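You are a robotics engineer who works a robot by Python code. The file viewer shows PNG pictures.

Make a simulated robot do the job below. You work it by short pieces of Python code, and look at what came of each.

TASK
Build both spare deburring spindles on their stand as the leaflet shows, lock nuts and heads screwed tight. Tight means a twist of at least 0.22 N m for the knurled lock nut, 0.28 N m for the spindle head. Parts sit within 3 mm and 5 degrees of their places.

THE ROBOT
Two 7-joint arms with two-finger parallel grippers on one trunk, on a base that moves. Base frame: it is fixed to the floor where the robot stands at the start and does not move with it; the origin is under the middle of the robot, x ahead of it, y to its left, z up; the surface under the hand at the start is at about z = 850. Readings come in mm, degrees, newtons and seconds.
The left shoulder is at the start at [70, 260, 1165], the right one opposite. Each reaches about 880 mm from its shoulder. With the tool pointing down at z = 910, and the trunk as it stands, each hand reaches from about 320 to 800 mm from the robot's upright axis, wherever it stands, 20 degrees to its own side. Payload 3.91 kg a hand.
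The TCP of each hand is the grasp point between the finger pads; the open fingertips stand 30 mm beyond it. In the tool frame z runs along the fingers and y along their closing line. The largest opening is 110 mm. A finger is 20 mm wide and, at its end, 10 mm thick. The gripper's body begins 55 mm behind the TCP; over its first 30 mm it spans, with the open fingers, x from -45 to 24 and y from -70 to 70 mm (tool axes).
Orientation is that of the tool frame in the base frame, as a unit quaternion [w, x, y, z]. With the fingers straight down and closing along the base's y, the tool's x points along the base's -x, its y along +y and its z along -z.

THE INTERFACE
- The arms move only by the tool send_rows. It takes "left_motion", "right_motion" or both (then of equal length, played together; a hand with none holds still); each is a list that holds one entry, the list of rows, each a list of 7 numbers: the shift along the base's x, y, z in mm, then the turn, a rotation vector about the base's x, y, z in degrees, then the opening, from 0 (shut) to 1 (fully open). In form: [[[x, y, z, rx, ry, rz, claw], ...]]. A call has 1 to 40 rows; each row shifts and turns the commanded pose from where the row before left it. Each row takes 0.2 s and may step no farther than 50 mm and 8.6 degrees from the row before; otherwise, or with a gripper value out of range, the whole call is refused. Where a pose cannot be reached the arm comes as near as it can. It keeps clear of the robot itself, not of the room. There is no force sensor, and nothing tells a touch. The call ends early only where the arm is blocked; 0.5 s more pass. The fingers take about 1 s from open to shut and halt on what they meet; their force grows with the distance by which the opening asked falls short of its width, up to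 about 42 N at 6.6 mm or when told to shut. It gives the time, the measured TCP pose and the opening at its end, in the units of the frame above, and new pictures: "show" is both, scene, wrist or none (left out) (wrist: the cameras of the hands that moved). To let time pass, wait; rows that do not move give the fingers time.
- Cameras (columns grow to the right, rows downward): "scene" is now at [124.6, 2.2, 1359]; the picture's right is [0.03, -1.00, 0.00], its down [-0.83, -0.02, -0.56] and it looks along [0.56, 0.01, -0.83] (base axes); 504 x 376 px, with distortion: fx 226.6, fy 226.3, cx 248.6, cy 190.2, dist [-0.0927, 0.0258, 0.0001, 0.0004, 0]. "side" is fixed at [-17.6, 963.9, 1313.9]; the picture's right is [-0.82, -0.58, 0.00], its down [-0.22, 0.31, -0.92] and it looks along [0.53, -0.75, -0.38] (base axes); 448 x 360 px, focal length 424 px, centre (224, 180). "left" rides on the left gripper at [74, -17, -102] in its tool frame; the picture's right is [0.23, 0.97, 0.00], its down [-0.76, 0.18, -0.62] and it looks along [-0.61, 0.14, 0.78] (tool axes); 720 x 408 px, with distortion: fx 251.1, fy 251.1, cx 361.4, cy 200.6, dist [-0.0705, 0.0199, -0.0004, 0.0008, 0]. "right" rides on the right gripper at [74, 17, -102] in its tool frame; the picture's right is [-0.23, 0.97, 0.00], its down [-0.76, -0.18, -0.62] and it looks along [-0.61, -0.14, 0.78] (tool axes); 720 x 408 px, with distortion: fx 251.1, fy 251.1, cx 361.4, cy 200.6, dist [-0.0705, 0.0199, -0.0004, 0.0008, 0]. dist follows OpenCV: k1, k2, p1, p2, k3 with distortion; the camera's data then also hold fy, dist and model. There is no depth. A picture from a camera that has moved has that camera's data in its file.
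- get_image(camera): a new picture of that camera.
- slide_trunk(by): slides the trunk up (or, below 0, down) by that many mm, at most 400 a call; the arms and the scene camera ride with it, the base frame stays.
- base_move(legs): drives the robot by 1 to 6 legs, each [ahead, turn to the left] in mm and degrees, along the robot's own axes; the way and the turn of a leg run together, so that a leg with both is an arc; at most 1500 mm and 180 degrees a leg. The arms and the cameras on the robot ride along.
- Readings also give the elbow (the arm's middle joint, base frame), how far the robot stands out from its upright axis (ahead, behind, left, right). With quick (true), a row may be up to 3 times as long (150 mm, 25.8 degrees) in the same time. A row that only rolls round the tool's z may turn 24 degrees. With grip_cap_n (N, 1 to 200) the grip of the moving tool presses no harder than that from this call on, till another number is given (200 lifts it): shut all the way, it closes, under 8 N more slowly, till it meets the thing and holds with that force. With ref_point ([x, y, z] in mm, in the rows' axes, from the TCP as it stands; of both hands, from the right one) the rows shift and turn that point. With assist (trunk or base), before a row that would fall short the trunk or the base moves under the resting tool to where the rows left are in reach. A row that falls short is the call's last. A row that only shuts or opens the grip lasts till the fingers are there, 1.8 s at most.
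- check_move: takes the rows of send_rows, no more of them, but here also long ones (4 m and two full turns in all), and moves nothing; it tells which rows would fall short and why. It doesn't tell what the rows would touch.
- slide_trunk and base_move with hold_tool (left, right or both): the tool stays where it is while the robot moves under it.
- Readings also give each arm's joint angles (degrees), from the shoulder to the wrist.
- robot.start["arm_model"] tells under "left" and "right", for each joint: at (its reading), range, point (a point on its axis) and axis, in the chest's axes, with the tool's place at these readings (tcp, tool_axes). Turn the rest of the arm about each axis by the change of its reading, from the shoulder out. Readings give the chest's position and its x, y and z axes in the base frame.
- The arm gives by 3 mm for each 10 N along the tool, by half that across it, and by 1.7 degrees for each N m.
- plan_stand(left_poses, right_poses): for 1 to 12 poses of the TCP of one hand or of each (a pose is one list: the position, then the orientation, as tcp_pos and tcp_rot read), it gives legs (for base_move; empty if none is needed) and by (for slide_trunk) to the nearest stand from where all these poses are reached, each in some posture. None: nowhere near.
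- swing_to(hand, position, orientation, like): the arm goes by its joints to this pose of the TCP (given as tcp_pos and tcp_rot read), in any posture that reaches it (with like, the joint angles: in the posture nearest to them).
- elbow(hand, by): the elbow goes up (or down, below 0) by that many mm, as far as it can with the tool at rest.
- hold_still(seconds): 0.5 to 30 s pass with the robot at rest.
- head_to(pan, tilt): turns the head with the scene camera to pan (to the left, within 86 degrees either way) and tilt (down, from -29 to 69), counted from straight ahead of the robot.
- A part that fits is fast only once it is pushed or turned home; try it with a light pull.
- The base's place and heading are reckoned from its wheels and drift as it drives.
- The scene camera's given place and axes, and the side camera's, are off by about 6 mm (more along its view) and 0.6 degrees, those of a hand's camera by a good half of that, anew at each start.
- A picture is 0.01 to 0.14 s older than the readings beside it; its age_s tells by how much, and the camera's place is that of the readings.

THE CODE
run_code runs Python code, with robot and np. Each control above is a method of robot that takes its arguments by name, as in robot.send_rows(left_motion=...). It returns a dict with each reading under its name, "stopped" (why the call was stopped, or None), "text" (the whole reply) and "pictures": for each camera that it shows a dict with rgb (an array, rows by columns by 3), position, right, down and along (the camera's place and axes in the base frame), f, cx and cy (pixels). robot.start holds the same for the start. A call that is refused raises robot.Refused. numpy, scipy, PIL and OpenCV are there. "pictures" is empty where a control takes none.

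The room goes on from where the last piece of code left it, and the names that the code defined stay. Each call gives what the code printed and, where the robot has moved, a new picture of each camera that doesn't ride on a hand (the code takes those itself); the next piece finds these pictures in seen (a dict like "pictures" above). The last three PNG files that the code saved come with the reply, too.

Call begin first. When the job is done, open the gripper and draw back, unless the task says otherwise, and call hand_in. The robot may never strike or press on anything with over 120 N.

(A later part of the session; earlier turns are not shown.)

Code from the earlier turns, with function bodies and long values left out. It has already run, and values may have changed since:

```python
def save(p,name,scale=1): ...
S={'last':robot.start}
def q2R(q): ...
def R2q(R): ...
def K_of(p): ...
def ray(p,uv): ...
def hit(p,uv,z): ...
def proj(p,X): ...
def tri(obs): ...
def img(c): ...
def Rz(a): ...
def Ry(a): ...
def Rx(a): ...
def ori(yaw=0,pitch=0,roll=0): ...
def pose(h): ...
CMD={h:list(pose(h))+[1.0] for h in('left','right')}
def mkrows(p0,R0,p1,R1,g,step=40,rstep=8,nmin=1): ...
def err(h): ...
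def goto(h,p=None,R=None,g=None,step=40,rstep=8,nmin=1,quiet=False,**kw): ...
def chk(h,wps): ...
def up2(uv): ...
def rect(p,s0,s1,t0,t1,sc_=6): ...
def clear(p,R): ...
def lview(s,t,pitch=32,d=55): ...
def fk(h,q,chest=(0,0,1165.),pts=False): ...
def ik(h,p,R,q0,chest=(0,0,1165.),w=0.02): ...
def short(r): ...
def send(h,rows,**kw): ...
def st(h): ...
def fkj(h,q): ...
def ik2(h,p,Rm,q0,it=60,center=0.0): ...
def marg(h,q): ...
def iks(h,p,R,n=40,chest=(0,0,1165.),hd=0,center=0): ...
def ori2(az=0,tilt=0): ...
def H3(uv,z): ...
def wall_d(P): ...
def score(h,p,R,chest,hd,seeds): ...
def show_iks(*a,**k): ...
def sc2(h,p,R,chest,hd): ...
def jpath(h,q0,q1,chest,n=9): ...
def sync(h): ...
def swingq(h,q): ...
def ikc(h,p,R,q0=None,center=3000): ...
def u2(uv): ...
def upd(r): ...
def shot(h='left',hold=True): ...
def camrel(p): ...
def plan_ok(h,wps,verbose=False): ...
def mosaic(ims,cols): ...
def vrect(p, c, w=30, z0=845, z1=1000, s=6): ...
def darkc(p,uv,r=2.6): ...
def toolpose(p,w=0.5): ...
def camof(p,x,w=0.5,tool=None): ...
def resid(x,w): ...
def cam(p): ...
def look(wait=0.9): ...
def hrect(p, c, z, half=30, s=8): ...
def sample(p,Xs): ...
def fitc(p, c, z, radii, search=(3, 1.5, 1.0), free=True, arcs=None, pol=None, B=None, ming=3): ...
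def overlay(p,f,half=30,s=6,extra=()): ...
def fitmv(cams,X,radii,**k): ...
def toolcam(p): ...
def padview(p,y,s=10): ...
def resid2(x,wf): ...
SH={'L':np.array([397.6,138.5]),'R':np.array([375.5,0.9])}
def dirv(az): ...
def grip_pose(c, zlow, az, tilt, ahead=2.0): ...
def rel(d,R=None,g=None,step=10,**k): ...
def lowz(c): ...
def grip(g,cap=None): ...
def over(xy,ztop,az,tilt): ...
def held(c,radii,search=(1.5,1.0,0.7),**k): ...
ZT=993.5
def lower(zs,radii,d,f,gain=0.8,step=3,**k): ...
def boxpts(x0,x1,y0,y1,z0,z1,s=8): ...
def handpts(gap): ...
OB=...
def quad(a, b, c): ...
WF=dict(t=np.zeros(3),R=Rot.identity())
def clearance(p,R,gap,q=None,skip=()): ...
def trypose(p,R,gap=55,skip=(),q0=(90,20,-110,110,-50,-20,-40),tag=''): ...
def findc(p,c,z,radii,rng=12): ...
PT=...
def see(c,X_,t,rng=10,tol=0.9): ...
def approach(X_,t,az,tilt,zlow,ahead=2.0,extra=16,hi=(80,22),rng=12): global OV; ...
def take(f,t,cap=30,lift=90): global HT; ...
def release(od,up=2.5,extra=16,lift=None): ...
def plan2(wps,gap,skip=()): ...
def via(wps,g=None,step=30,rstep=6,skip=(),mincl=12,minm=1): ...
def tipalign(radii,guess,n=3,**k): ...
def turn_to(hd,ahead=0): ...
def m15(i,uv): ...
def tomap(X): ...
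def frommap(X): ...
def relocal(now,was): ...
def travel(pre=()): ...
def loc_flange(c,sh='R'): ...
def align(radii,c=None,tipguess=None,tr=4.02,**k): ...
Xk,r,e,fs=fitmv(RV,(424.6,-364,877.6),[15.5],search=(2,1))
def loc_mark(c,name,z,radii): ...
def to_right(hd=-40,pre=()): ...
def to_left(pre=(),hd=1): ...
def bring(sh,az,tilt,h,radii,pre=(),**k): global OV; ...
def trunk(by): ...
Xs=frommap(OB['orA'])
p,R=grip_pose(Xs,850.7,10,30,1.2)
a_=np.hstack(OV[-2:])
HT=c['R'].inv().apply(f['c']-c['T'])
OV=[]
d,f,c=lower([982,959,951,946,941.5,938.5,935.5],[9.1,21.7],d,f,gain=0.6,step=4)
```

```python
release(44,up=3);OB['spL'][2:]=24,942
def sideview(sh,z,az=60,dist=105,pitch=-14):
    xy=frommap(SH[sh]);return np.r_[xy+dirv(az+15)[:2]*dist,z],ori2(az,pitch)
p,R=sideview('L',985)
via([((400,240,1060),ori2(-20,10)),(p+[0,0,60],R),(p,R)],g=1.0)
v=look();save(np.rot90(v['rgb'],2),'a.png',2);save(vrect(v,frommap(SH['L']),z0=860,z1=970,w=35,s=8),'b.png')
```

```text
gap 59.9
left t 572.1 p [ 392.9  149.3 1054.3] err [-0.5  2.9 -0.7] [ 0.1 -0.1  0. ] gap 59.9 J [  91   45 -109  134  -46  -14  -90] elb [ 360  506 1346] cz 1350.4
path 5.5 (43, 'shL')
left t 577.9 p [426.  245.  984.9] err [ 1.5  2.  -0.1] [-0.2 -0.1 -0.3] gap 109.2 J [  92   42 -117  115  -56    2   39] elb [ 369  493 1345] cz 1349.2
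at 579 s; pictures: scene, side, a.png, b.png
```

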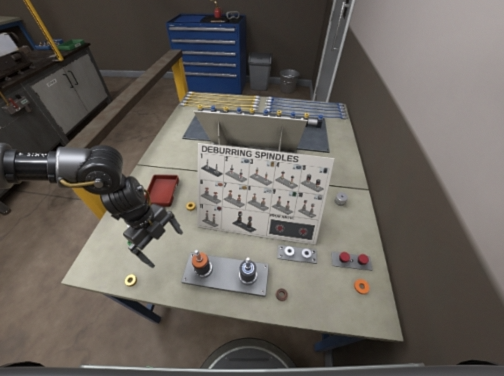

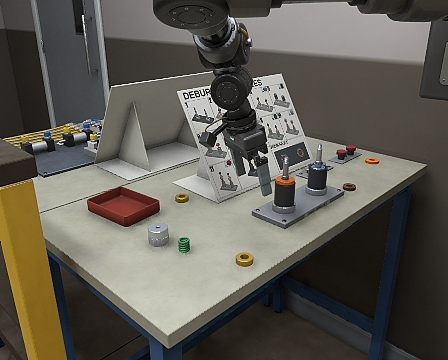

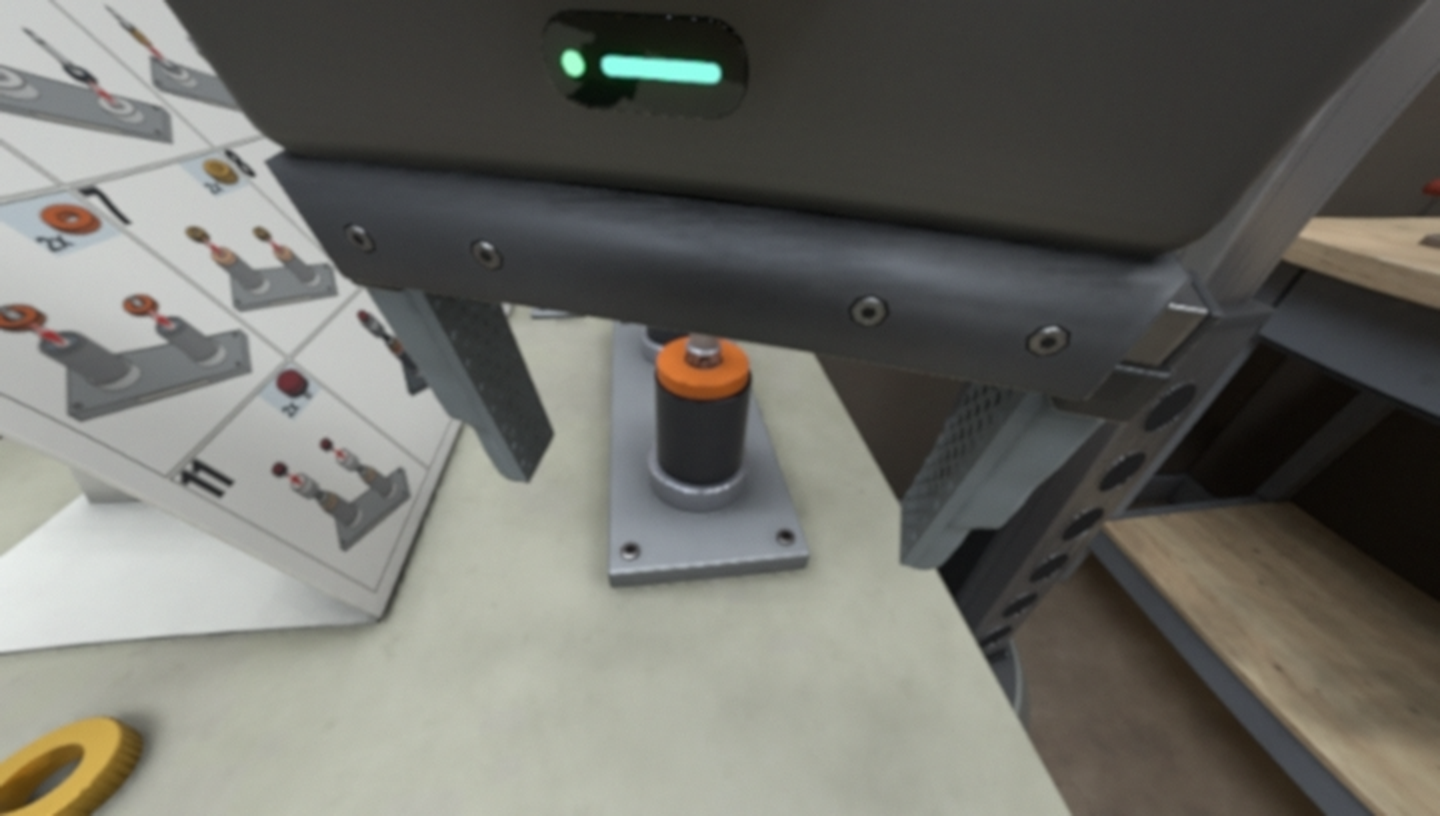

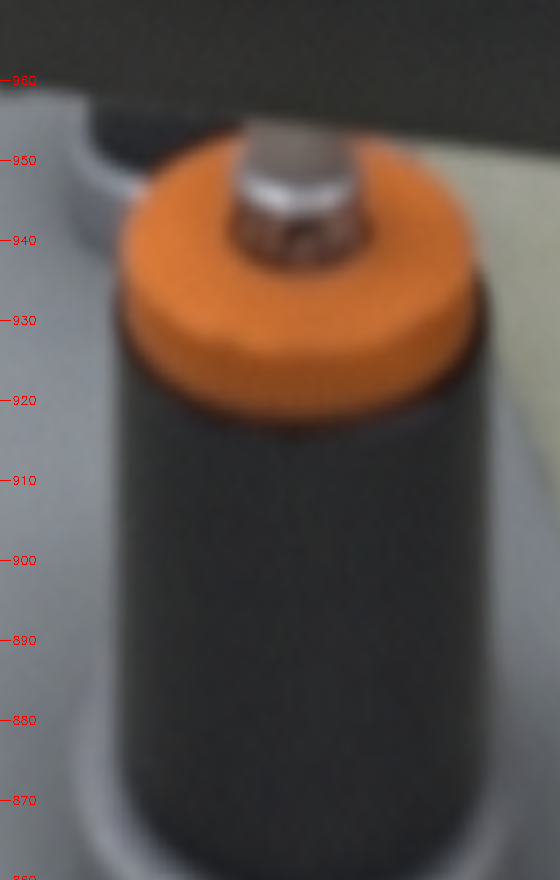

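```python
PT['cov']['z']=856.8
c=to_right(pre=[((424,243,1080),ori2(40,0)),((430,170,1100),ori2(-50,15))])
Xs=frommap(OB['orB'])
for az in(-120,-100,-80,-65):
    p,R=grip_pose(Xs,850.7,az,30,1.2);trypose(p,R,62,['orB'],tag=az)
p,R=grip_pose(Xs,850.7,-100,30,1.2)
via([(p+[0,0,100],R)],g=60/110)
f,c=approach(Xs,PT['cov'],-100,30,850.7,ahead=1.2,extra=16,hi=(70,22))
save(c,'a.png',2);save(np.hstack(OV[-4:]),'b.png')
```

```text
path 11.1 (69, 'shL')
left t 584.4 p [ 422.5   80.2 1113.1] err [ 1.6  2.1 -1.9] [ 0.1 -0.1 -0.3] gap 109.2 J [ 100   32 -105  131  -49  -11  -70] elb [ 402  434 1399] cz 1348.9
base [ 1.  -1.9  0. ] -> [ -0.8   2.2 -39.2] None [] [492.0, 284.0, 506.0, 324.0]
left t 588.3 p [ 376.9 -205.3 1113.6] err [ 1.7 -4.1 -1.4] [ 0.1 -0.1 -0.2] gap 109.2 J [ 100   32 -105  131  -49  -11  -70] elb [ 587   82 1398] cz 1348.9
st1 [ 433.2 -302.5  877.7] 0.69 41
frame -1.40 deg [ 0.5 -0.3  0. ]
-120 [ 349. -335.  882.] marg 35 [  68   12 -105   86  -38  -14 -107] [(13, 'st2'), (28, 'st1'), (57, 'table')]
-100 [ 347. -334.  882.] marg 35 [  65   12 -103   91  -39  -30  -89] [(18, 'st2'), (27, 'st1'), (57, 'table')]
-80 [ 344. -334.  882.] marg 32 [  63    9 -102   93  -44  -44  -66] [(22, 'st2'), (27, 'st1'), (57, 'table')]
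-65 [ 342. -335.  882.] marg 27 [  63    4 -102   91  -54  -52  -44] [(26, 'st2'), (30, 'st1'), (57, 'table')]
path 15.9 (72, 'st2')
left t 591.1 p [ 346.  -334.   981.8] err [-0.7  0.2  0.1] [ 0.1  0.1 -0.2] gap 59.3 J [  82   11 -108  104  -44  -26  -68] elb [ 533  -48 1291] cz 1348.9
  seen [ 345.4 -343.   856.8] score 0.71 d [17.8 43.5] n 119 T-cmd [ 0.3 -1.7  1. ]
  seen [ 345.1 -342.3  856.8] score 0.71 d [17.7 43.3] n 127 T-cmd [0.1 0.1 0.8]
  seen [ 345.6 -342.   856.8] score 0.74 d [17.9 43.4] n 126 T-cmd [0.6 0.5 0.2]
  to go [-0.1 -0.1  0.6]
at 597 s; pictures: scene, side, a.png, b.png
```

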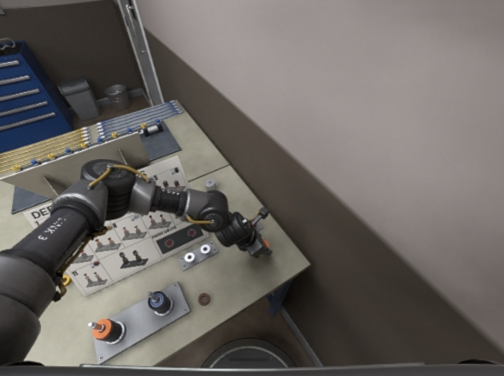

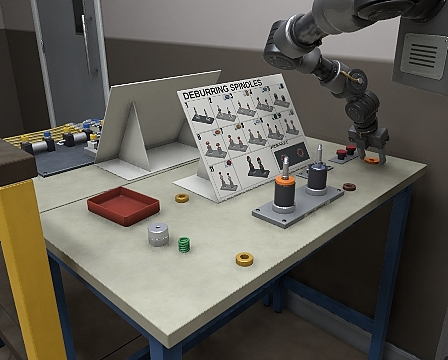

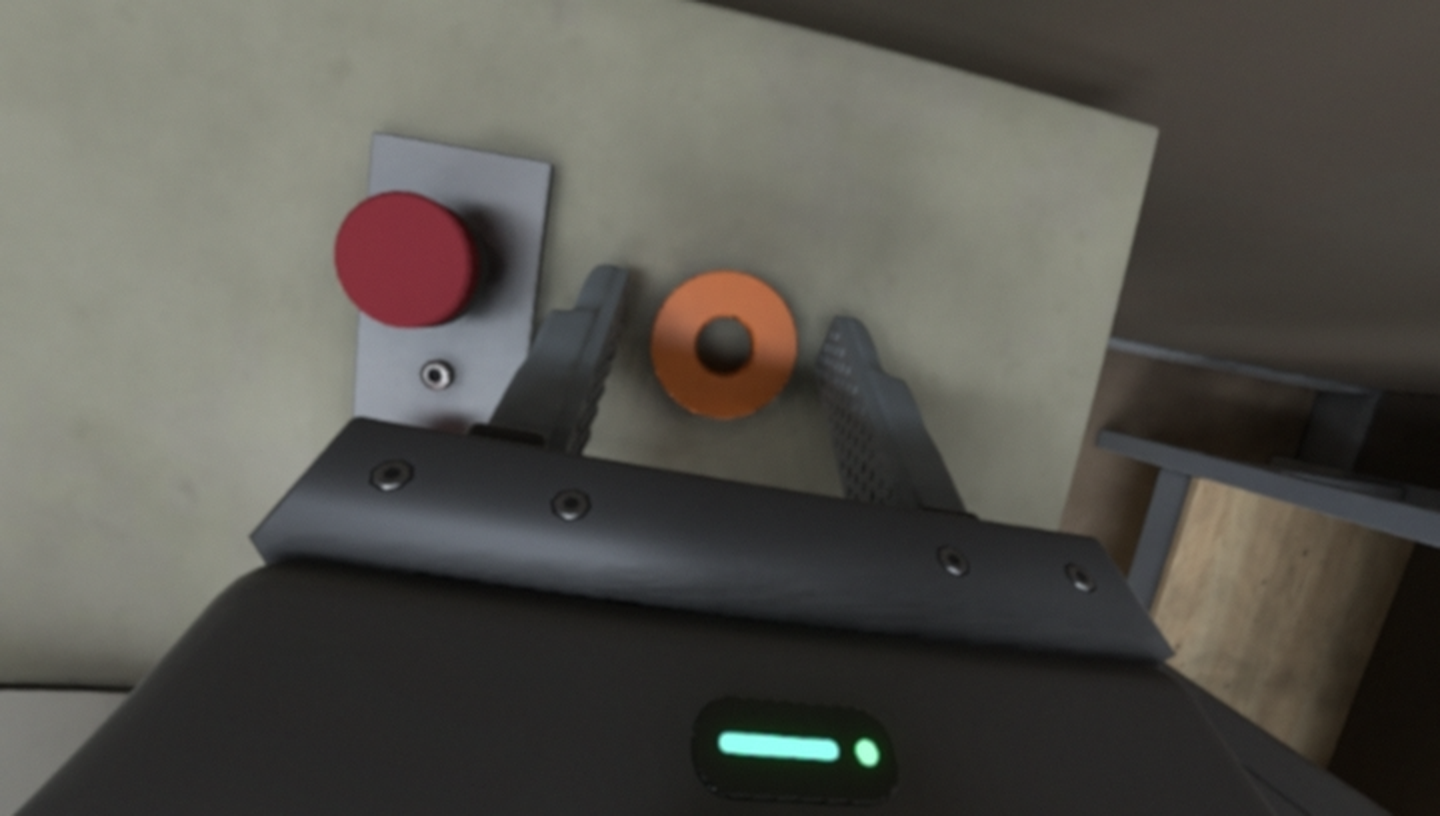

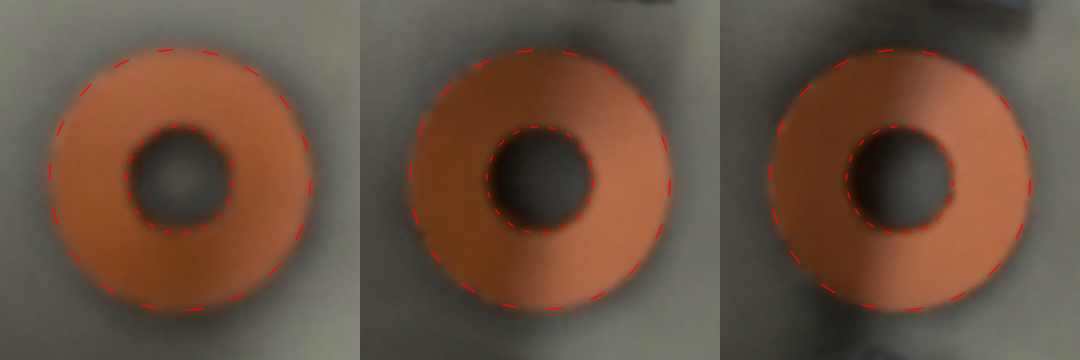

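```python
WV4=c
PO=[(1,0,-1),(-1,0,1)];PT['cov']['pol']=PO
f,c=take(f,PT['cov'],lift=100);del OB['orB']
c=to_left()
d,f,c=bring('R',-65,30,7,[9.0,21.8],pol=PO)
d,f,c=lower([982,960,952,947,942.5,939.5,936.5],[9.0,21.8],d,f,gain=0.6,step=4,pol=PO)
save(np.hstack(OV[-4:]),'b.png')
```

```text
gap 47.9
gap 41.7
in tool [-6.1 -0.8 25.7] [16.6 43.7] 134
in tool [-6.3 -0.9 25.6] [17.1 43.7] 113 41.7
path 11.9 (90, 'wall')
left t 604.9 p [ 376.5 -202.5 1115. ] err [ 1.3 -1.2  0. ] [-0.2 -0.1 -0.2] gap 41.7 J [ 100   33 -104  132  -50  -12  -70] elb [ 588   84 1400] cz 1348.9
base [ -0.8   2.2 -39.2] -> [ 5.7 -0.8  0.2] None [] [471.0, 284.0, 510.0, 324.0]
left t 608.4 p [ 418.7   81.9 1114.5] err [-6.7  1.2 -0.5] [-0.1 -0.2 -0.3] gap 41.7 J [ 100   33 -104  132  -50  -12  -70] elb [ 402  440 1398] cz 1347.8
flange [366.4  -7.2 877.7] 0.45 16
frame 1.26 deg [9.1 0.  0. ]
path 9.3 (33, 'shR')
left t 610.6 p [ 361.    -1.1 1056.4] err [-1.4 -0.2  0.6] [-0.  -0.  -0.4] gap 41.7 J [  93   11 -108  134  -55  -34  -42] elb [ 447  303 1359] cz 1347.8
part [ 365.7   -7.9 1006.6] 131 intool [-6.1 -0.8 25.7] tip [369.7 -10.3] 32 d [4.06, -2.36] T-cmd [-0.6 -0.4  0.1] gap 41.7
part [366.7  -6.5 983.6] 20 intool [-6.2 -2.  25.7] tip [367.2  -7.1] 30 d [0.49, -0.61] T-cmd [-0.8  0.3  1.7] gap 38.5
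part [378.3  -1.  966.6] 24 intool [-6.1 -2.1 25.7] tip [377.9   0.5] 32 d [-0.36, 1.5] T-cmd [10.1  5.8  8.2] gap 12.9
!! lag or slip
at 618 s; pictures: scene, side, b.png
```

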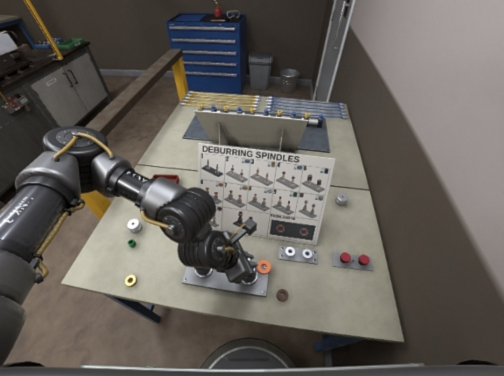

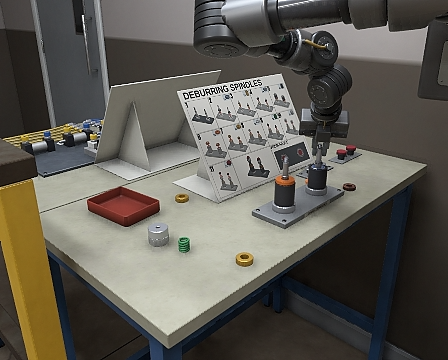

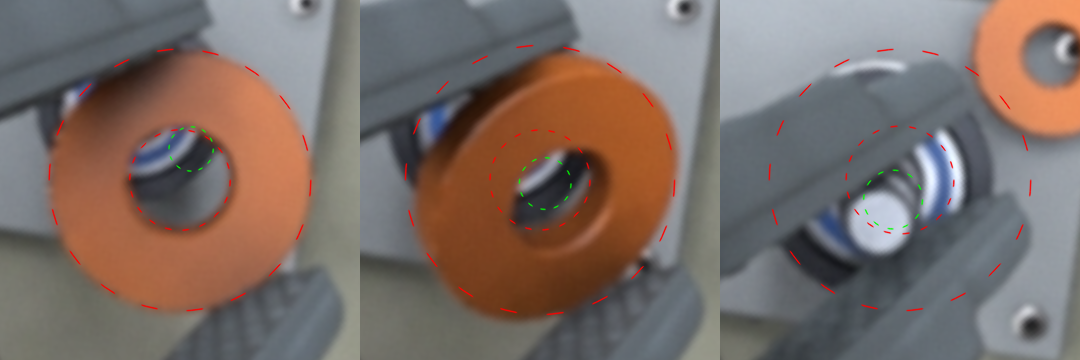

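```python
e=c['T']-CMD['left'][0]
rel(e,step=4,quiet=True);grip(62/110)
rel([0,0,25],step=8,quiet=True);rel([0,0,50],step=20)
c=look();save(c,'a.png',2)
X1,s_=findc(c,(376,3),ZT,[4.0],8);ft=fitc(c,X1,ZT,[4.02],search=(1,0.6),free=False);print(X1,s_,ft['c'],ft['n'])
```

```text
gap 62.1
left t 622.7 p [ 371.5    4.6 1067.2] err [-1.1 -0.3  0.4] [ 0.2 -0.4 -0.3] gap 62.1 J [  94   12 -108  134  -55  -32  -43] elb [ 447  314 1367] cz 1348.5
[374.8   2.5 993.5] 0.8469158 [374.9   2.3 993.5] 71
at 624 s; pictures: scene, side, a.png
```

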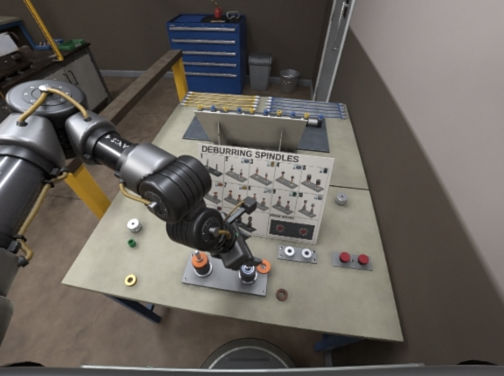

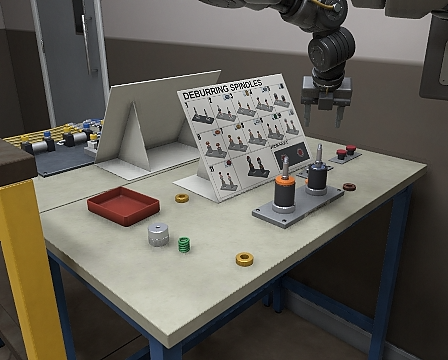

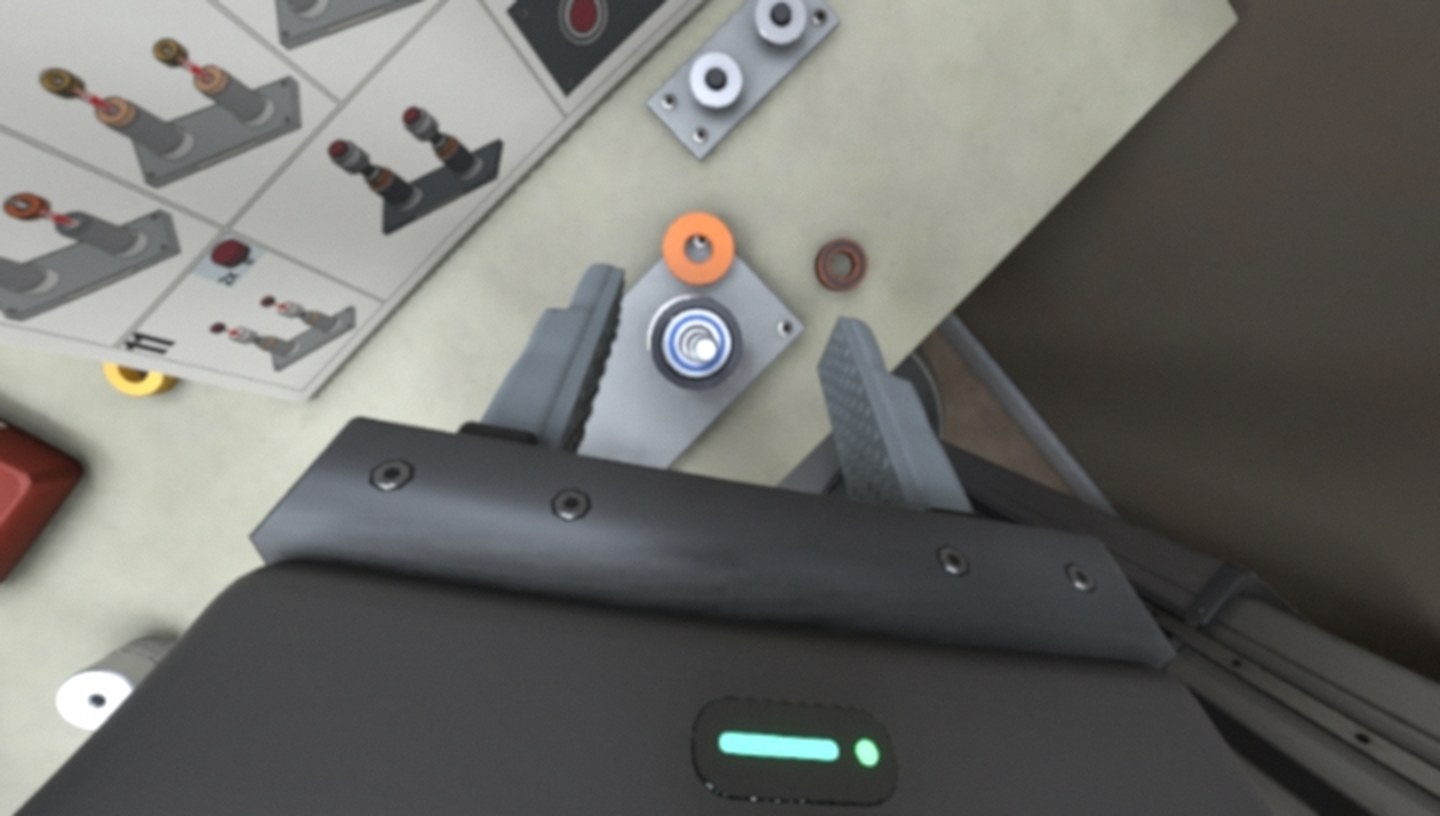

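```python
relocal(ft['c'],SH['R'])
def loc_flange(c,sh='R'):
    # locate by the shaft tip, straight from above
    xy=frommap(SH[sh]);raise RuntimeError('use loc_tip')
def loc_tip(sh='R',c=None,rng=10,r=4.02,z=None):
    c=look() if c is None else c;z=ZT if z is None else z
    X1,s_=findc(c,frommap(SH[sh]),z,[r],rng);ft=fitc(c,X1,z,[r],search=(1,0.6),free=False);print('tip',ft['c'],'%.2f'%s_,ft['n'])
    OV.append(overlay(c,ft))
    if s_<0.55 or ft['n']<50: save(c,'a.png',2);save(OV[-1],'b.png');raise RuntimeError('no tip')
    relocal(ft['c'],SH[sh]);return ft
def to_left(pre=(),hd=1):
    travel(pre);turn_to(hd);CMD['left'][0]=pose('left')[0];WF['R']=Rz(-0.4);WF['t']=np.zeros(3)
    c=look();loc_mark(c,'rust',859.5,[9,17]);return c
def loc_mark(c,name,z,radii):
    X1,s_=findc(c,frommap(OB[name]),z,radii,14);f=fitc(c,X1,z,radii,search=(1.5,1),free=False);print(name,f['c'],'%.2f'%s_,f['n'])
    if s_<0.35 or f['n']<30*len(radii): save(c,'a.png',2);raise RuntimeError('no mark')
    relocal(f['c'],OB[name])
def tipalign(radii,guess,n=4,**k):
    for i in range(n):
        c=look();X1,s_=findc(c,guess,ZT,[4.0],4)
        d,f,c=align(radii,c=c,tipguess=X1,**k)
        if s_<0.5 or not f['tipok']: save(c,'a.png',2);save(np.hstack(OV[-4:]),'b.png');raise RuntimeError('tip not seen %.2f'%s_)
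        if np.linalg.norm(d)<0.8: return d,f,c
        if np.linalg.norm(d)>6: raise RuntimeError('far')
        rel([*(0.8*d),0],quiet=True)
    raise RuntimeError('not aligned')
def align(radii,c=None,tipguess=None,tr=4.02,**k):
    c=look() if c is None else c
    f=held(c,radii,**k)
    g=f['c'][:2] if tipguess is None else tipguess
    cand=[fitc(c,g,ZT,[tr],search=s_,free=False,pol=pl) for s_,pl in(((1.5,0.7,0.5),None),((1.5,0.7,0.5),[-1]),((0.7,0.5),None))]
    ft=max(cand,key=lambda x:x['n'])
    d=ft['c'][:2]-f['c'][:2];f['tipok']=ft['n']>=45;f['tip']=ft['c']
    print('part',f['c'],f['n'],'intool',c['R'].inv().apply(f['c']-c['T']),'tip',ft['c'][:2],ft['n'],'d',np.round(d,2).tolist(),'T-cmd',c['T']-CMD['left'][0],'gap',c['gap'])
    OV.append(overlay(c,f,s=6,extra=[(hit(c,proj(c,ft['c'])[0],f['c'][2]),tr*(c['position'][2]-f['c'][2])/(c['position'][2]-ZT))]))
    return d,f,c
def lower(zs,radii,d,f,gain=0.6,step=4,**k):
    g0=S['last']['left_finger_gap']
    for z in zs:
        rel([*(gain*np.clip(d,-1.5,1.5)),z-f['c'][2]],step=step,quiet=True)
        d,f,c=align(radii,**k);ht=c['R'].inv().apply(f['c']-c['T'])
        if not f['tipok'] or f['n']<30*len(radii) or abs(c['gap']-g0)>0.8: print('!! poor fit or gap change');break
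        if f['c'][2]-z>2.2 or np.linalg.norm(ht-HT)>1.2: print('!! lag or slip');break
    return d,f,c
print(findc(c,frommap(OB['rust']),859.5,[9,17],10),frommap(OB['rust']))
CV=[c]
via([((425,-95,1050),ori2(-70,15))]);CV.append(look())
via([((440,-110,1000),ori2(-60,-5))]);CV.append(look())
Xc,r,e,fs=fitmv(CV,hit(c,(349,124),872),[9,21.8],search=(2,1),pol=PO);print(Xc,2*r,e,[f['n'] for f in fs])
save(np.hstack([overlay(a,b,half=40,s=5) for a,b in zip(CV,fs)]),'b.png');save(np.rot90(CV[-1]['rgb'],2),'a.png',2)
```

```text
frame -0.22 deg [0.6 0.  0. ]
(array([324. , -94.5, 859.5]), np.float32(0.5308566)) [322.2 -97. ]
path 15.9 (50, 'shR')
left t 624.9 p [ 424.3  -95.5 1050. ] err [-0.7 -0.5  0. ] [-0.2 -0.1 -0.4] gap 62.1 J [  97   -6 -107  102  -59   -6  -53] elb [ 440  192 1383] cz 1348.5
path 0.0 (82, 'leaf')
[ 440 -110 1000] 0 [  94  -23 -116   72  -69   14  -54]
Traceback (most recent call last):
  File "code96", line 49, in <module>
    via([((440,-110,1000),ori2(-60,-5))]);CV.append(look())
    ~~~^^^^^^^^^^^^^^^^^^^^^^^^^^^^^^^^^^
  File "code62", line 15, in via
    if m<minm or cl[0]<mincl: plan_ok('left',wps,True);raise RuntimeError('path')
                                                       ^^^^^^^^^^^^^^^^^^^^^^^^^^
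RuntimeError: path
at 626 s; pictures: scene, side
```

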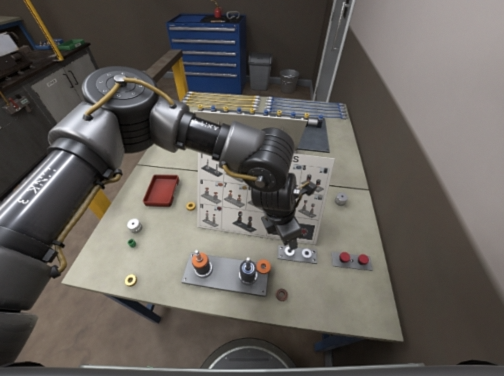

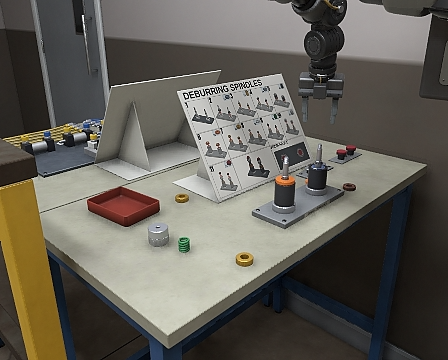

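```python
def tryh(p,R,hd,gap=55,skip=(),cz=1348,bxy=(0,0),q0=(90,20,-110,110,-50,-20,-40),tag='',pr=True):
    keep=S['last'];r=dict(keep);r['chest axes']=Rz(hd).as_matrix().T.tolist();r['chest position']=[bxy[0],bxy[1],cz];S['last']=r
    try:
        q,e,P=ikc('left',p,R,q0);o=(round(marg('left',q)) if e<1 else -int(e),np.round(q).astype(int),clearance(p,R,gap,q,skip))
    finally: S['last']=keep
    if pr: print(tag,np.round(p),'hd',hd,*o)
    return o
Xc,r,e,fs=fitmv(CV,hit(CV[0],(349,124),872),[9,21.8],search=(2,1),pol=PO);print(Xc,2*r,e,[f['n'] for f in fs])
def gp2(c,zlow,az,tilt,ahead=1.2):
    if tilt>=0: return grip_pose(c,zlow,az,tilt,ahead)
    R=ori2(az,tilt);return np.array([c[0],c[1],zlow])+ahead*dirv(az)-R.apply([10,0,30]),R
for hd in(0,-15,-30):
    for az,tl,q7 in[(-62,-12,-40),(-62,-5,-40),(118,10,140),(118,20,140),(118,30,140)]:
        p,R=gp2(Xc,865.5,az,tl);tryh(p,R,hd,58,q0=(90,10,-110,100,-50,10,q7),tag=(az,tl))
```

```text
[404.2 -45.5 867.7] [16.6 44.5] [0.061829506246356816, 0.06186505573888573] [132, 129]
(-62, -12) [403. -43. 897.] hd 0 4 [  81  -19 -122   74  -70    6  -57] [(13, 'shR'), (17, 'flR'), (21, 'spR')]
(-62, -5) [401. -40. 896.] hd 0 9 [  81  -14 -120   83  -65   -2  -54] [(2, 'shR'), (17, 'flR'), (20, 'spR')]
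(118, 10) [403. -42. 897.] hd 0 6 [  79  -17 -119   76  -71    2  123] [(-4, 'shR'), (17, 'flR'), (21, 'spR')]
(118, 20) [405. -47. 897.] hd 0 -4 [  74  -23 -115   58  -84    5  112] [(7, 'shR'), (18, 'flR'), (22, 'spR')]
(118, 30) [408. -52. 896.] hd 0 -35 [  75  -23 -118   58  -84   10  111] [(19, 'flR'), (23, 'spR'), (26, 'shR')]
(-62, -12) [403. -43. 897.] hd -15 15 [  81   -1 -120   92  -69   -1  -43] [(13, 'shR'), (17, 'flR'), (21, 'spR')]
(-62, -5) [401. -40. 896.] hd -15 20 [  82    2 -120  100  -64   -9  -40] [(2, 'shR'), (17, 'flR'), (20, 'spR')]
(118, 10) [403. -42. 897.] hd -15 13 [  80    1 -117   94  -71   -5  137] [(-4, 'shR'), (17, 'flR'), (21, 'spR')]
(118, 20) [405. -47. 897.] hd -15 7 [  79   -6 -118   82  -77    6  131] [(7, 'shR'), (18, 'flR'), (22, 'spR')]
(118, 30) [408. -52. 896.] hd -15 1 [  78  -14 -123   65  -83   18  122] [(19, 'flR'), (23, 'spR'), (26, 'shR')]
(-62, -12) [403. -43. 897.] hd -30 18 [  82   15 -122  108  -66   -8  -30] [(13, 'shR'), (17, 'flR'), (21, 'spR')]
(-62, -5) [401. -40. 896.] hd -30 20 [  81   19 -122  114  -64  -17  -29] [(2, 'shR'), (17, 'flR'), (20, 'spR')]
(118, 10) [403. -42. 897.] hd -30 15 [  79   17 -118  110  -69  -11  149] [(-4, 'shR'), (17, 'flR'), (21, 'spR')]
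(118, 20) [405. -47. 897.] hd -30 11 [  79   13 -118  100  -73    1  145] [(7, 'shR'), (18, 'flR'), (22, 'spR')]
(118, 30) [408. -52. 896.] hd -30 6 [  78    7 -119   88  -78   12  139] [(19, 'flR'), (23, 'spR'), (26, 'shR')]
at 626 s; pictures: none, as the robot has not moved
```

```python
Xmap=tomap(Xc)
via([((420,60,1100),ori2(-60,10))]);turn_to(-20);CMD['left'][0]=pose('left')[0]
c=look();OV=[];loc_tip('R',c);CV=[c]
Xc=np.r_[frommap(Xmap),871]
p,R=gp2(Xc,865.5,-62,-15)
via([(p+[0,0,150],R)],g=60/110);CV.append(look())
via([(p+[0,0,60],R)],step=15,mincl=8);CV.append(look())
X1,s_=findc(CV[0],Xc,871,[9,21.8],6)
Xc,r,e,fs=fitmv(CV,X1,[8.6,21.9],search=(2.5,1.2,0.8),pol=PO);print(Xc,2*r,e,[f['n'] for f in fs])
save(np.hstack([overlay(a,b,half=40,s=5) for a,b in zip(CV,fs)]),'b.png');save(np.rot90(CV[-1]['rgb'],2),'a.png',2)
```

```text
path 18.9 (56, 'shR')
left t 627.6 p [ 420.4   58.9 1101.7] err [ 0.4 -1.1  1.7] [-0.2  0.  -0.2] gap 62.1 J [ 104   14 -106  123  -65   -3  -42] elb [ 437  319 1430] cz 1351.1
base [ 5.7 -0.8  0.2] -> [  1.6   3.3 -19.5] None [] [505.0, 284.0, 391.0, 324.0]
left t 630.3 p [ 415.   -87.6 1100.5] err [ 2.9 -8.5  0.5] [-0.1  0.  -0.4] gap 62.1 J [ 104   13 -106  123  -65   -3  -42] elb [ 519  154 1433] cz 1350.8
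tip [374.6   6.  993.5] 0.75 60
frame -0.78 deg [0.8 0.  0. ]
path 21.4 (46, 'shR')
left t 632.9 p [ 405.3  -40.6 1047.6] err [1.2 0.3 0.5] [ 0.1 -0.  -0.2] gap 60.1 J [ 102    5 -116  112  -70   15  -29] elb [ 508   98 1415] cz 1349.2
path 16.8 (22, 'spR')
left t 635.4 p [404.5 -40.2 956.3] err [ 0.4  0.7 -0.8] [ 0.1 -0.2 -0.2] gap 60.1 J [  92    2 -123  104  -66    7  -33] elb [ 505   82 1344] cz 1349.3
[404.9 -43.  873.4] [16.3 43.8] [0.2286368149781981, 0.32110473173604337, 0.8022123915427672] [131, 136, 109]
at 636 s; pictures: scene, side, b.png, a.png
```

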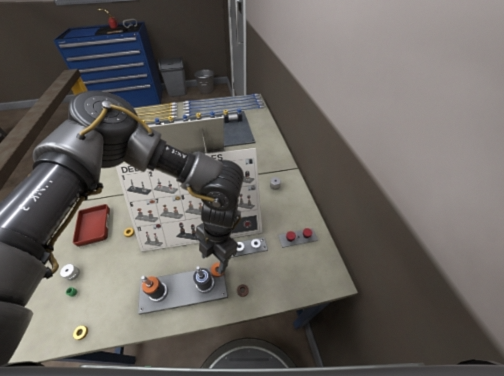

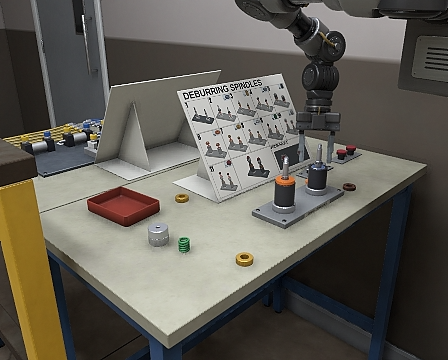

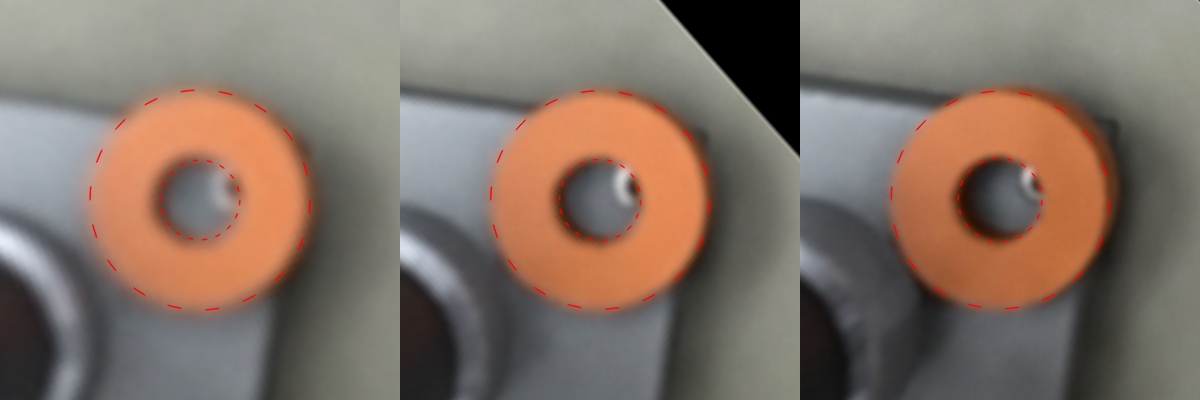

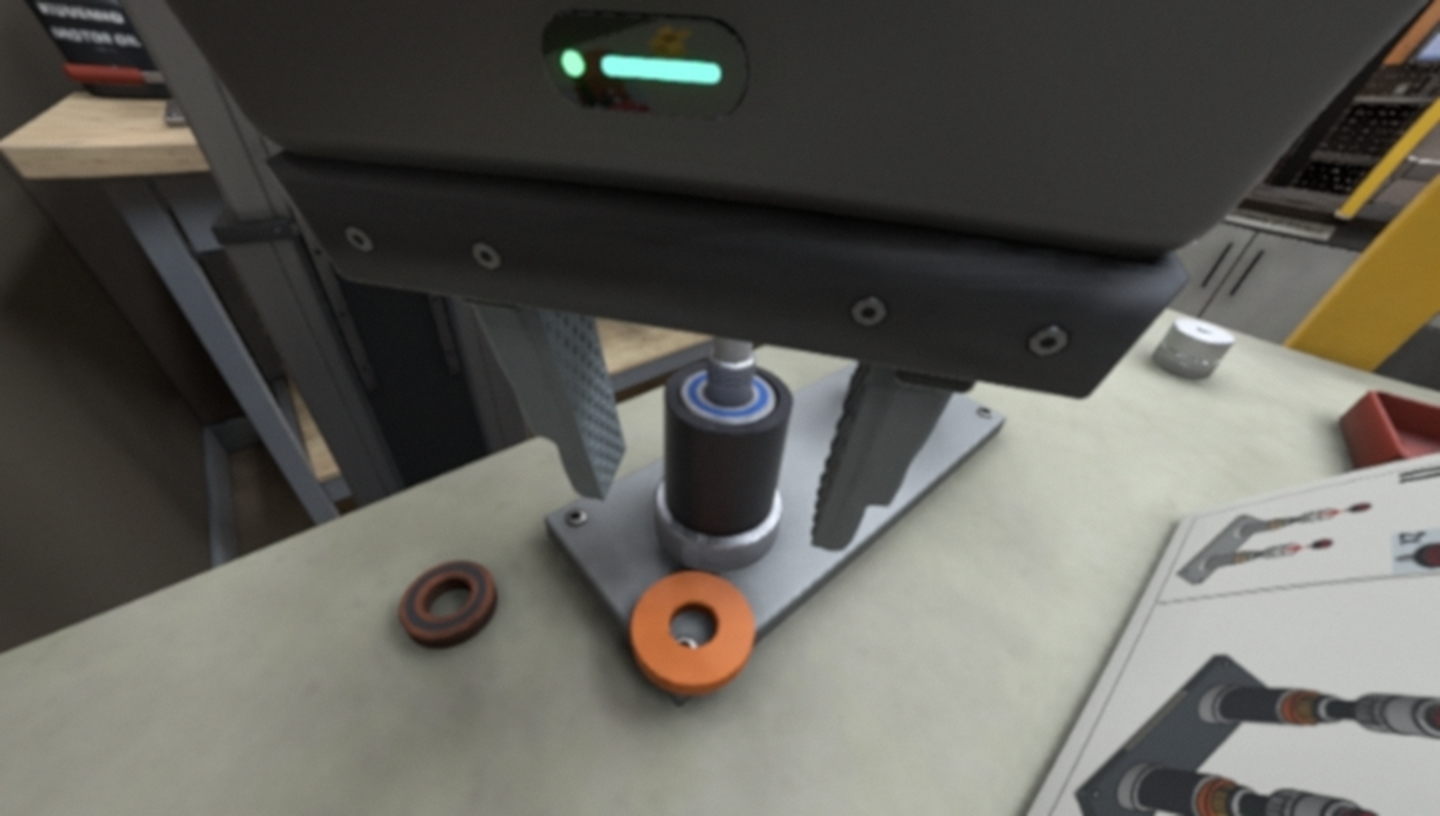

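```python
tcv=dict(PT['cov']);tcv.update(z=873.4,r=[8.6,21.9])
OV=[];c=CV[-1];f=see(c,Xc,tcv,3,tol=1.2)
p,R=gp2(f['c'],866.8,-62,-15,2.0);rel(p+[0,0,18]-c['T'],step=10,quiet=True);c=look();f=see(c,f['c'],tcv,3,tol=1.2)
p,R=gp2(f['c'],866.8,-62,-15,2.0);trypose(p,R,60,q0=S['last']['left_joint angles']);rel(p-c['T'],step=5,quiet=True);c=look();f=see(c,f['c'],tcv,3,tol=1.2)
p,R=gp2(f['c'],866.8,-62,-15,2.0);print('to go',p-c['T'])
save(np.hstack(OV[-4:]),'b.png');save(np.rot90(c['rgb'],2),'a.png',2)
```

```text
seen [405.2 -42.5 873.4] score 0.74 d [16.7 43.6] n 112 T-cmd [0.4 1.  0.7]
  seen [407.2 -43.7 873.4] score 0.69 d [16.8 43.1] n 109 T-cmd [ 1.5  0.4 -0.2]
 [407. -44. 898.] marg 15 [  82    2 -121   94  -69    1  -40] [(21, 'flR'), (22, 'shR'), (25, 'spR')]
  seen [406.3 -45.1 873.4] score 0.69 d [16.4 42.4] n 109 T-cmd [-0.3  0.4 -1.3]
to go [ 0.8 -1.4  1.1]
at 641 s; pictures: scene, side, b.png, a.png
```

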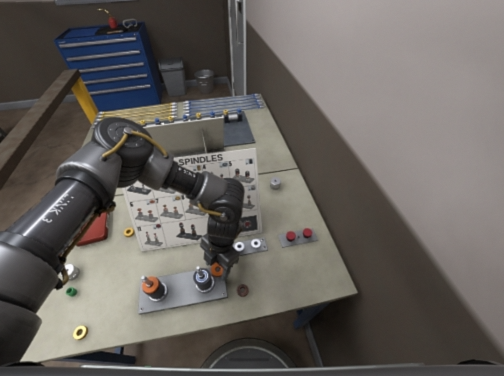

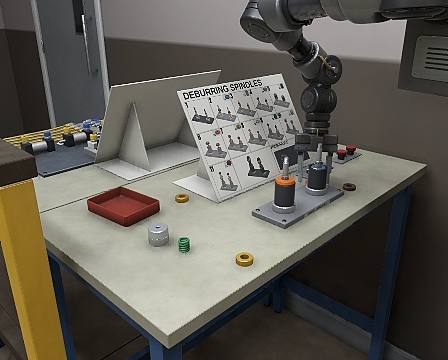

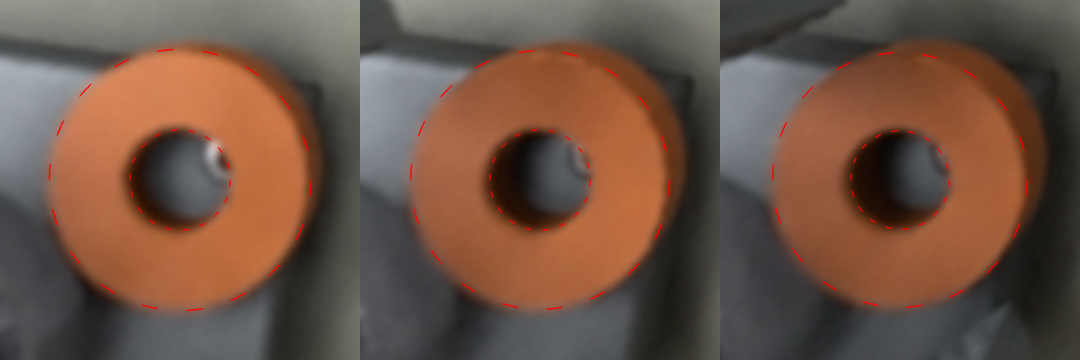

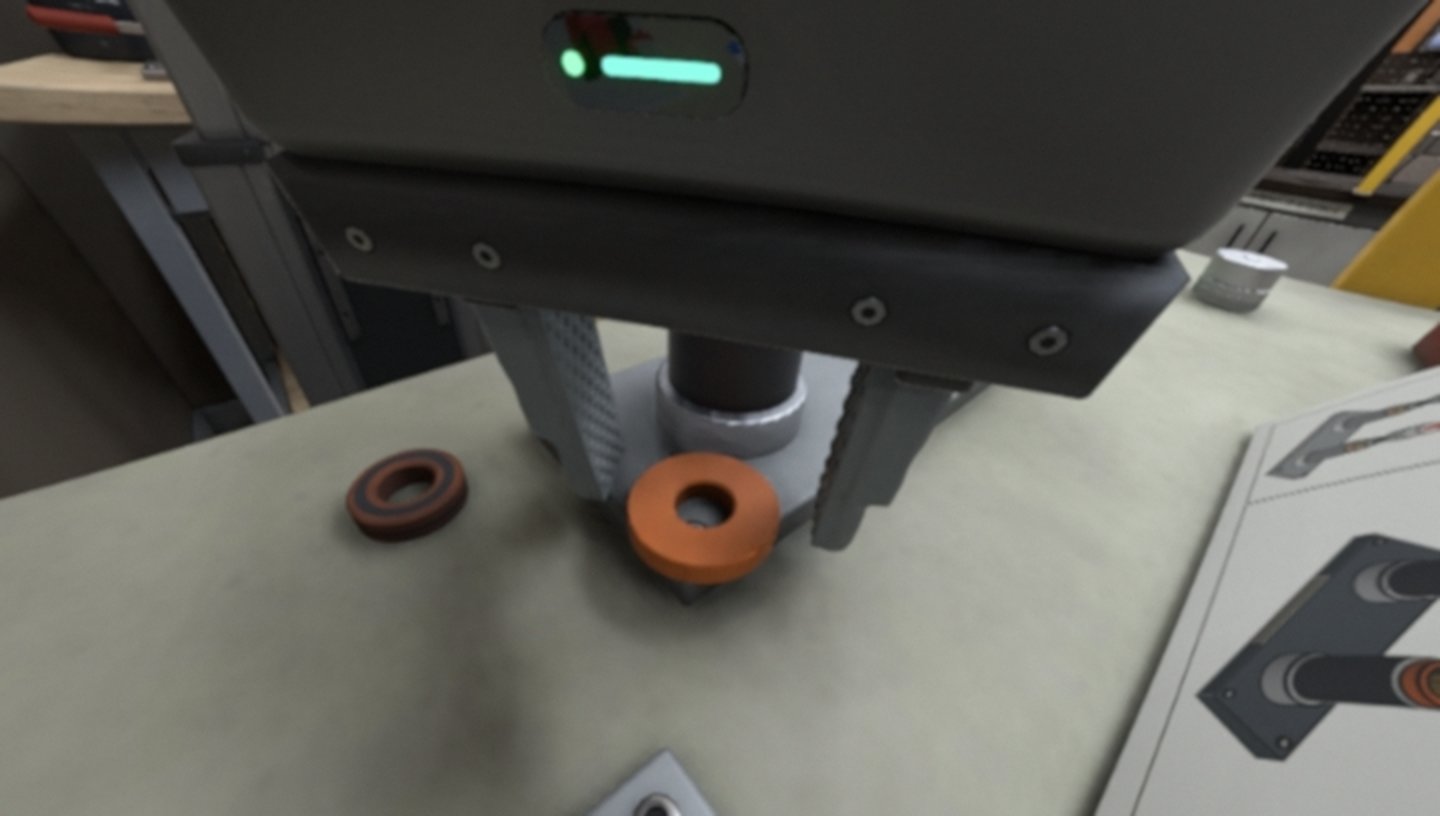

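```python
zpick=CMD['left'][0][2]
grip(48/110);grip(0,30)
c1=look(0.5);rel([0,0,12],step=4,quiet=True);rel([8,-15,25],step=10);c2=look(0.5)
save(np.vstack([np.rot90(c1['rgb'],2)[150:350,200:520],np.rot90(c2['rgb'],2)[150:350,200:520]]),'a.png',3)
```

```text
gap 48.1
gap 42.8
left t 645.3 p [413.1 -59.1 936.1] err [-0.7  0.1  0.6] [ 0.  -0.1 -0.2] gap 42.8 J [  89    0 -124   96  -66    7  -37] elb [ 501   66 1324] cz 1349.1
at 646 s; pictures: scene, side, a.png
```

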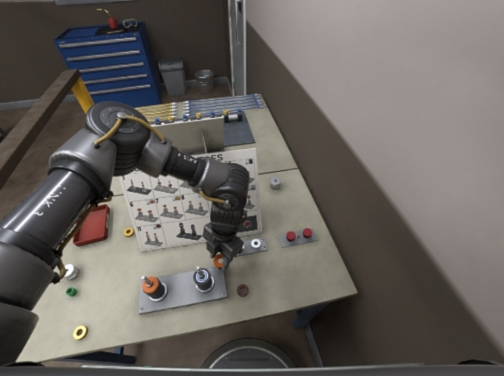

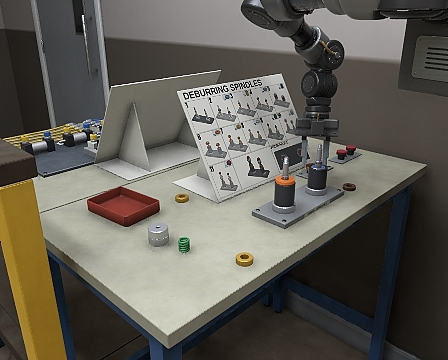

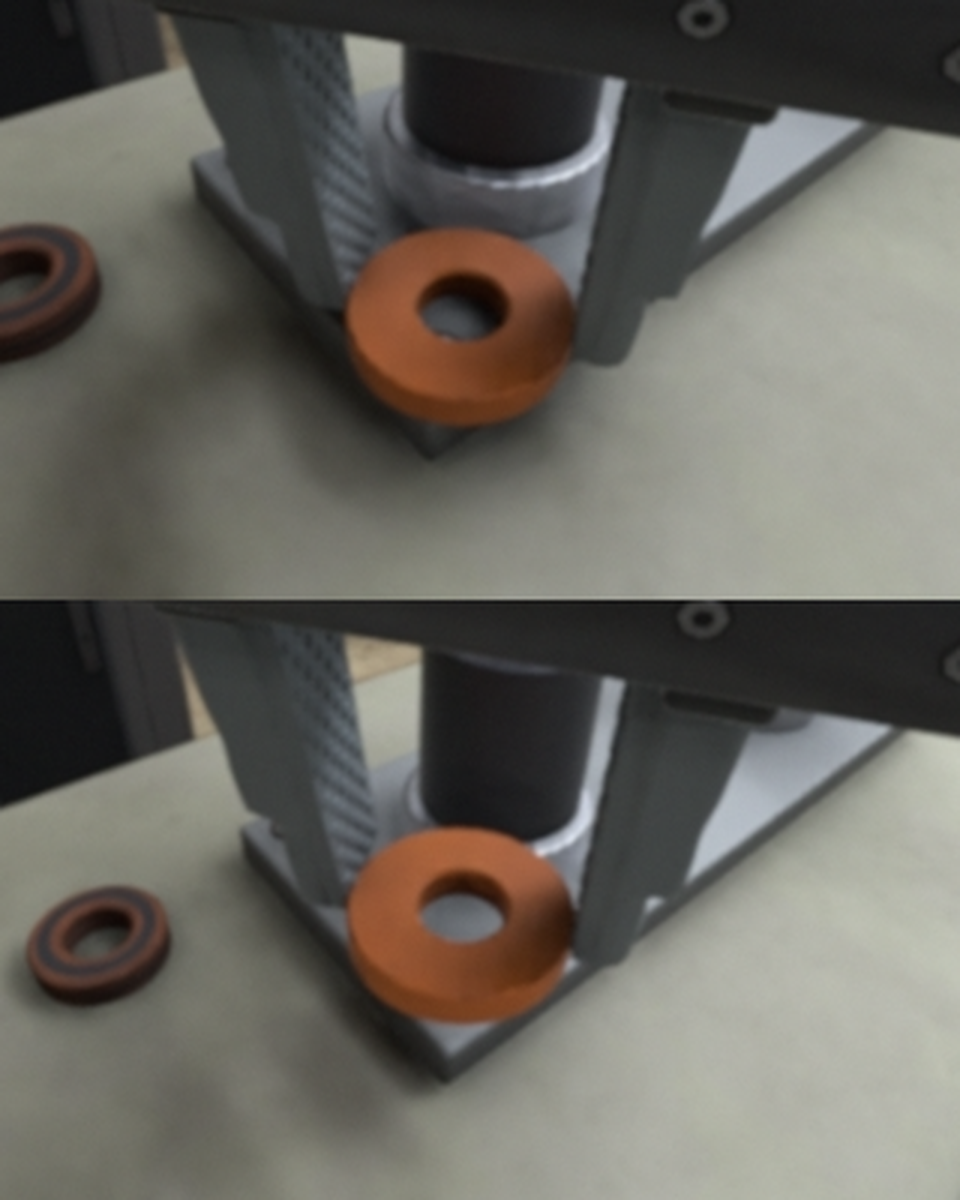

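```python
R=ori2(-62,-15);p=np.array([368,-150,zpick-14.5])
trypose(p,R,58,q0=S['last']['left_joint angles'])
```

```text
[ 368. -150.  884.] marg 8 [  78  -15 -121   74  -70    8  -41] [(25, 'w1'), (38, 'rust'), (44, 'w2')]
at 646 s; pictures: none, as the robot has not moved
```

```python
via([(p+[0,0,55],R),(p+[0,0,8],R)],step=12)
rel([0,0,-6],step=2,quiet=True);c=look(0.5);print(c['T']-CMD['left'][0])
rel([0,0,-3],step=2,quiet=True);c=look(0.5);print(c['T']-CMD['left'][0]);save(np.rot90(c['rgb'],2),'a.png',2)
```

```text
path 8.4 (35, 'w1')
left t 648.8 p [ 369.4 -149.4  892.1] err [1.4 0.6 0.1] [ 0.  -0.1 -0.2] gap 42.8 J [  82  -16 -125   77  -66   11  -38] elb [ 440  -16 1282] cz 1349.1
[-0.3  0.2 -0. ]
[-0.4 -0.1  1.1]
at 651 s; pictures: scene, side, a.png
```

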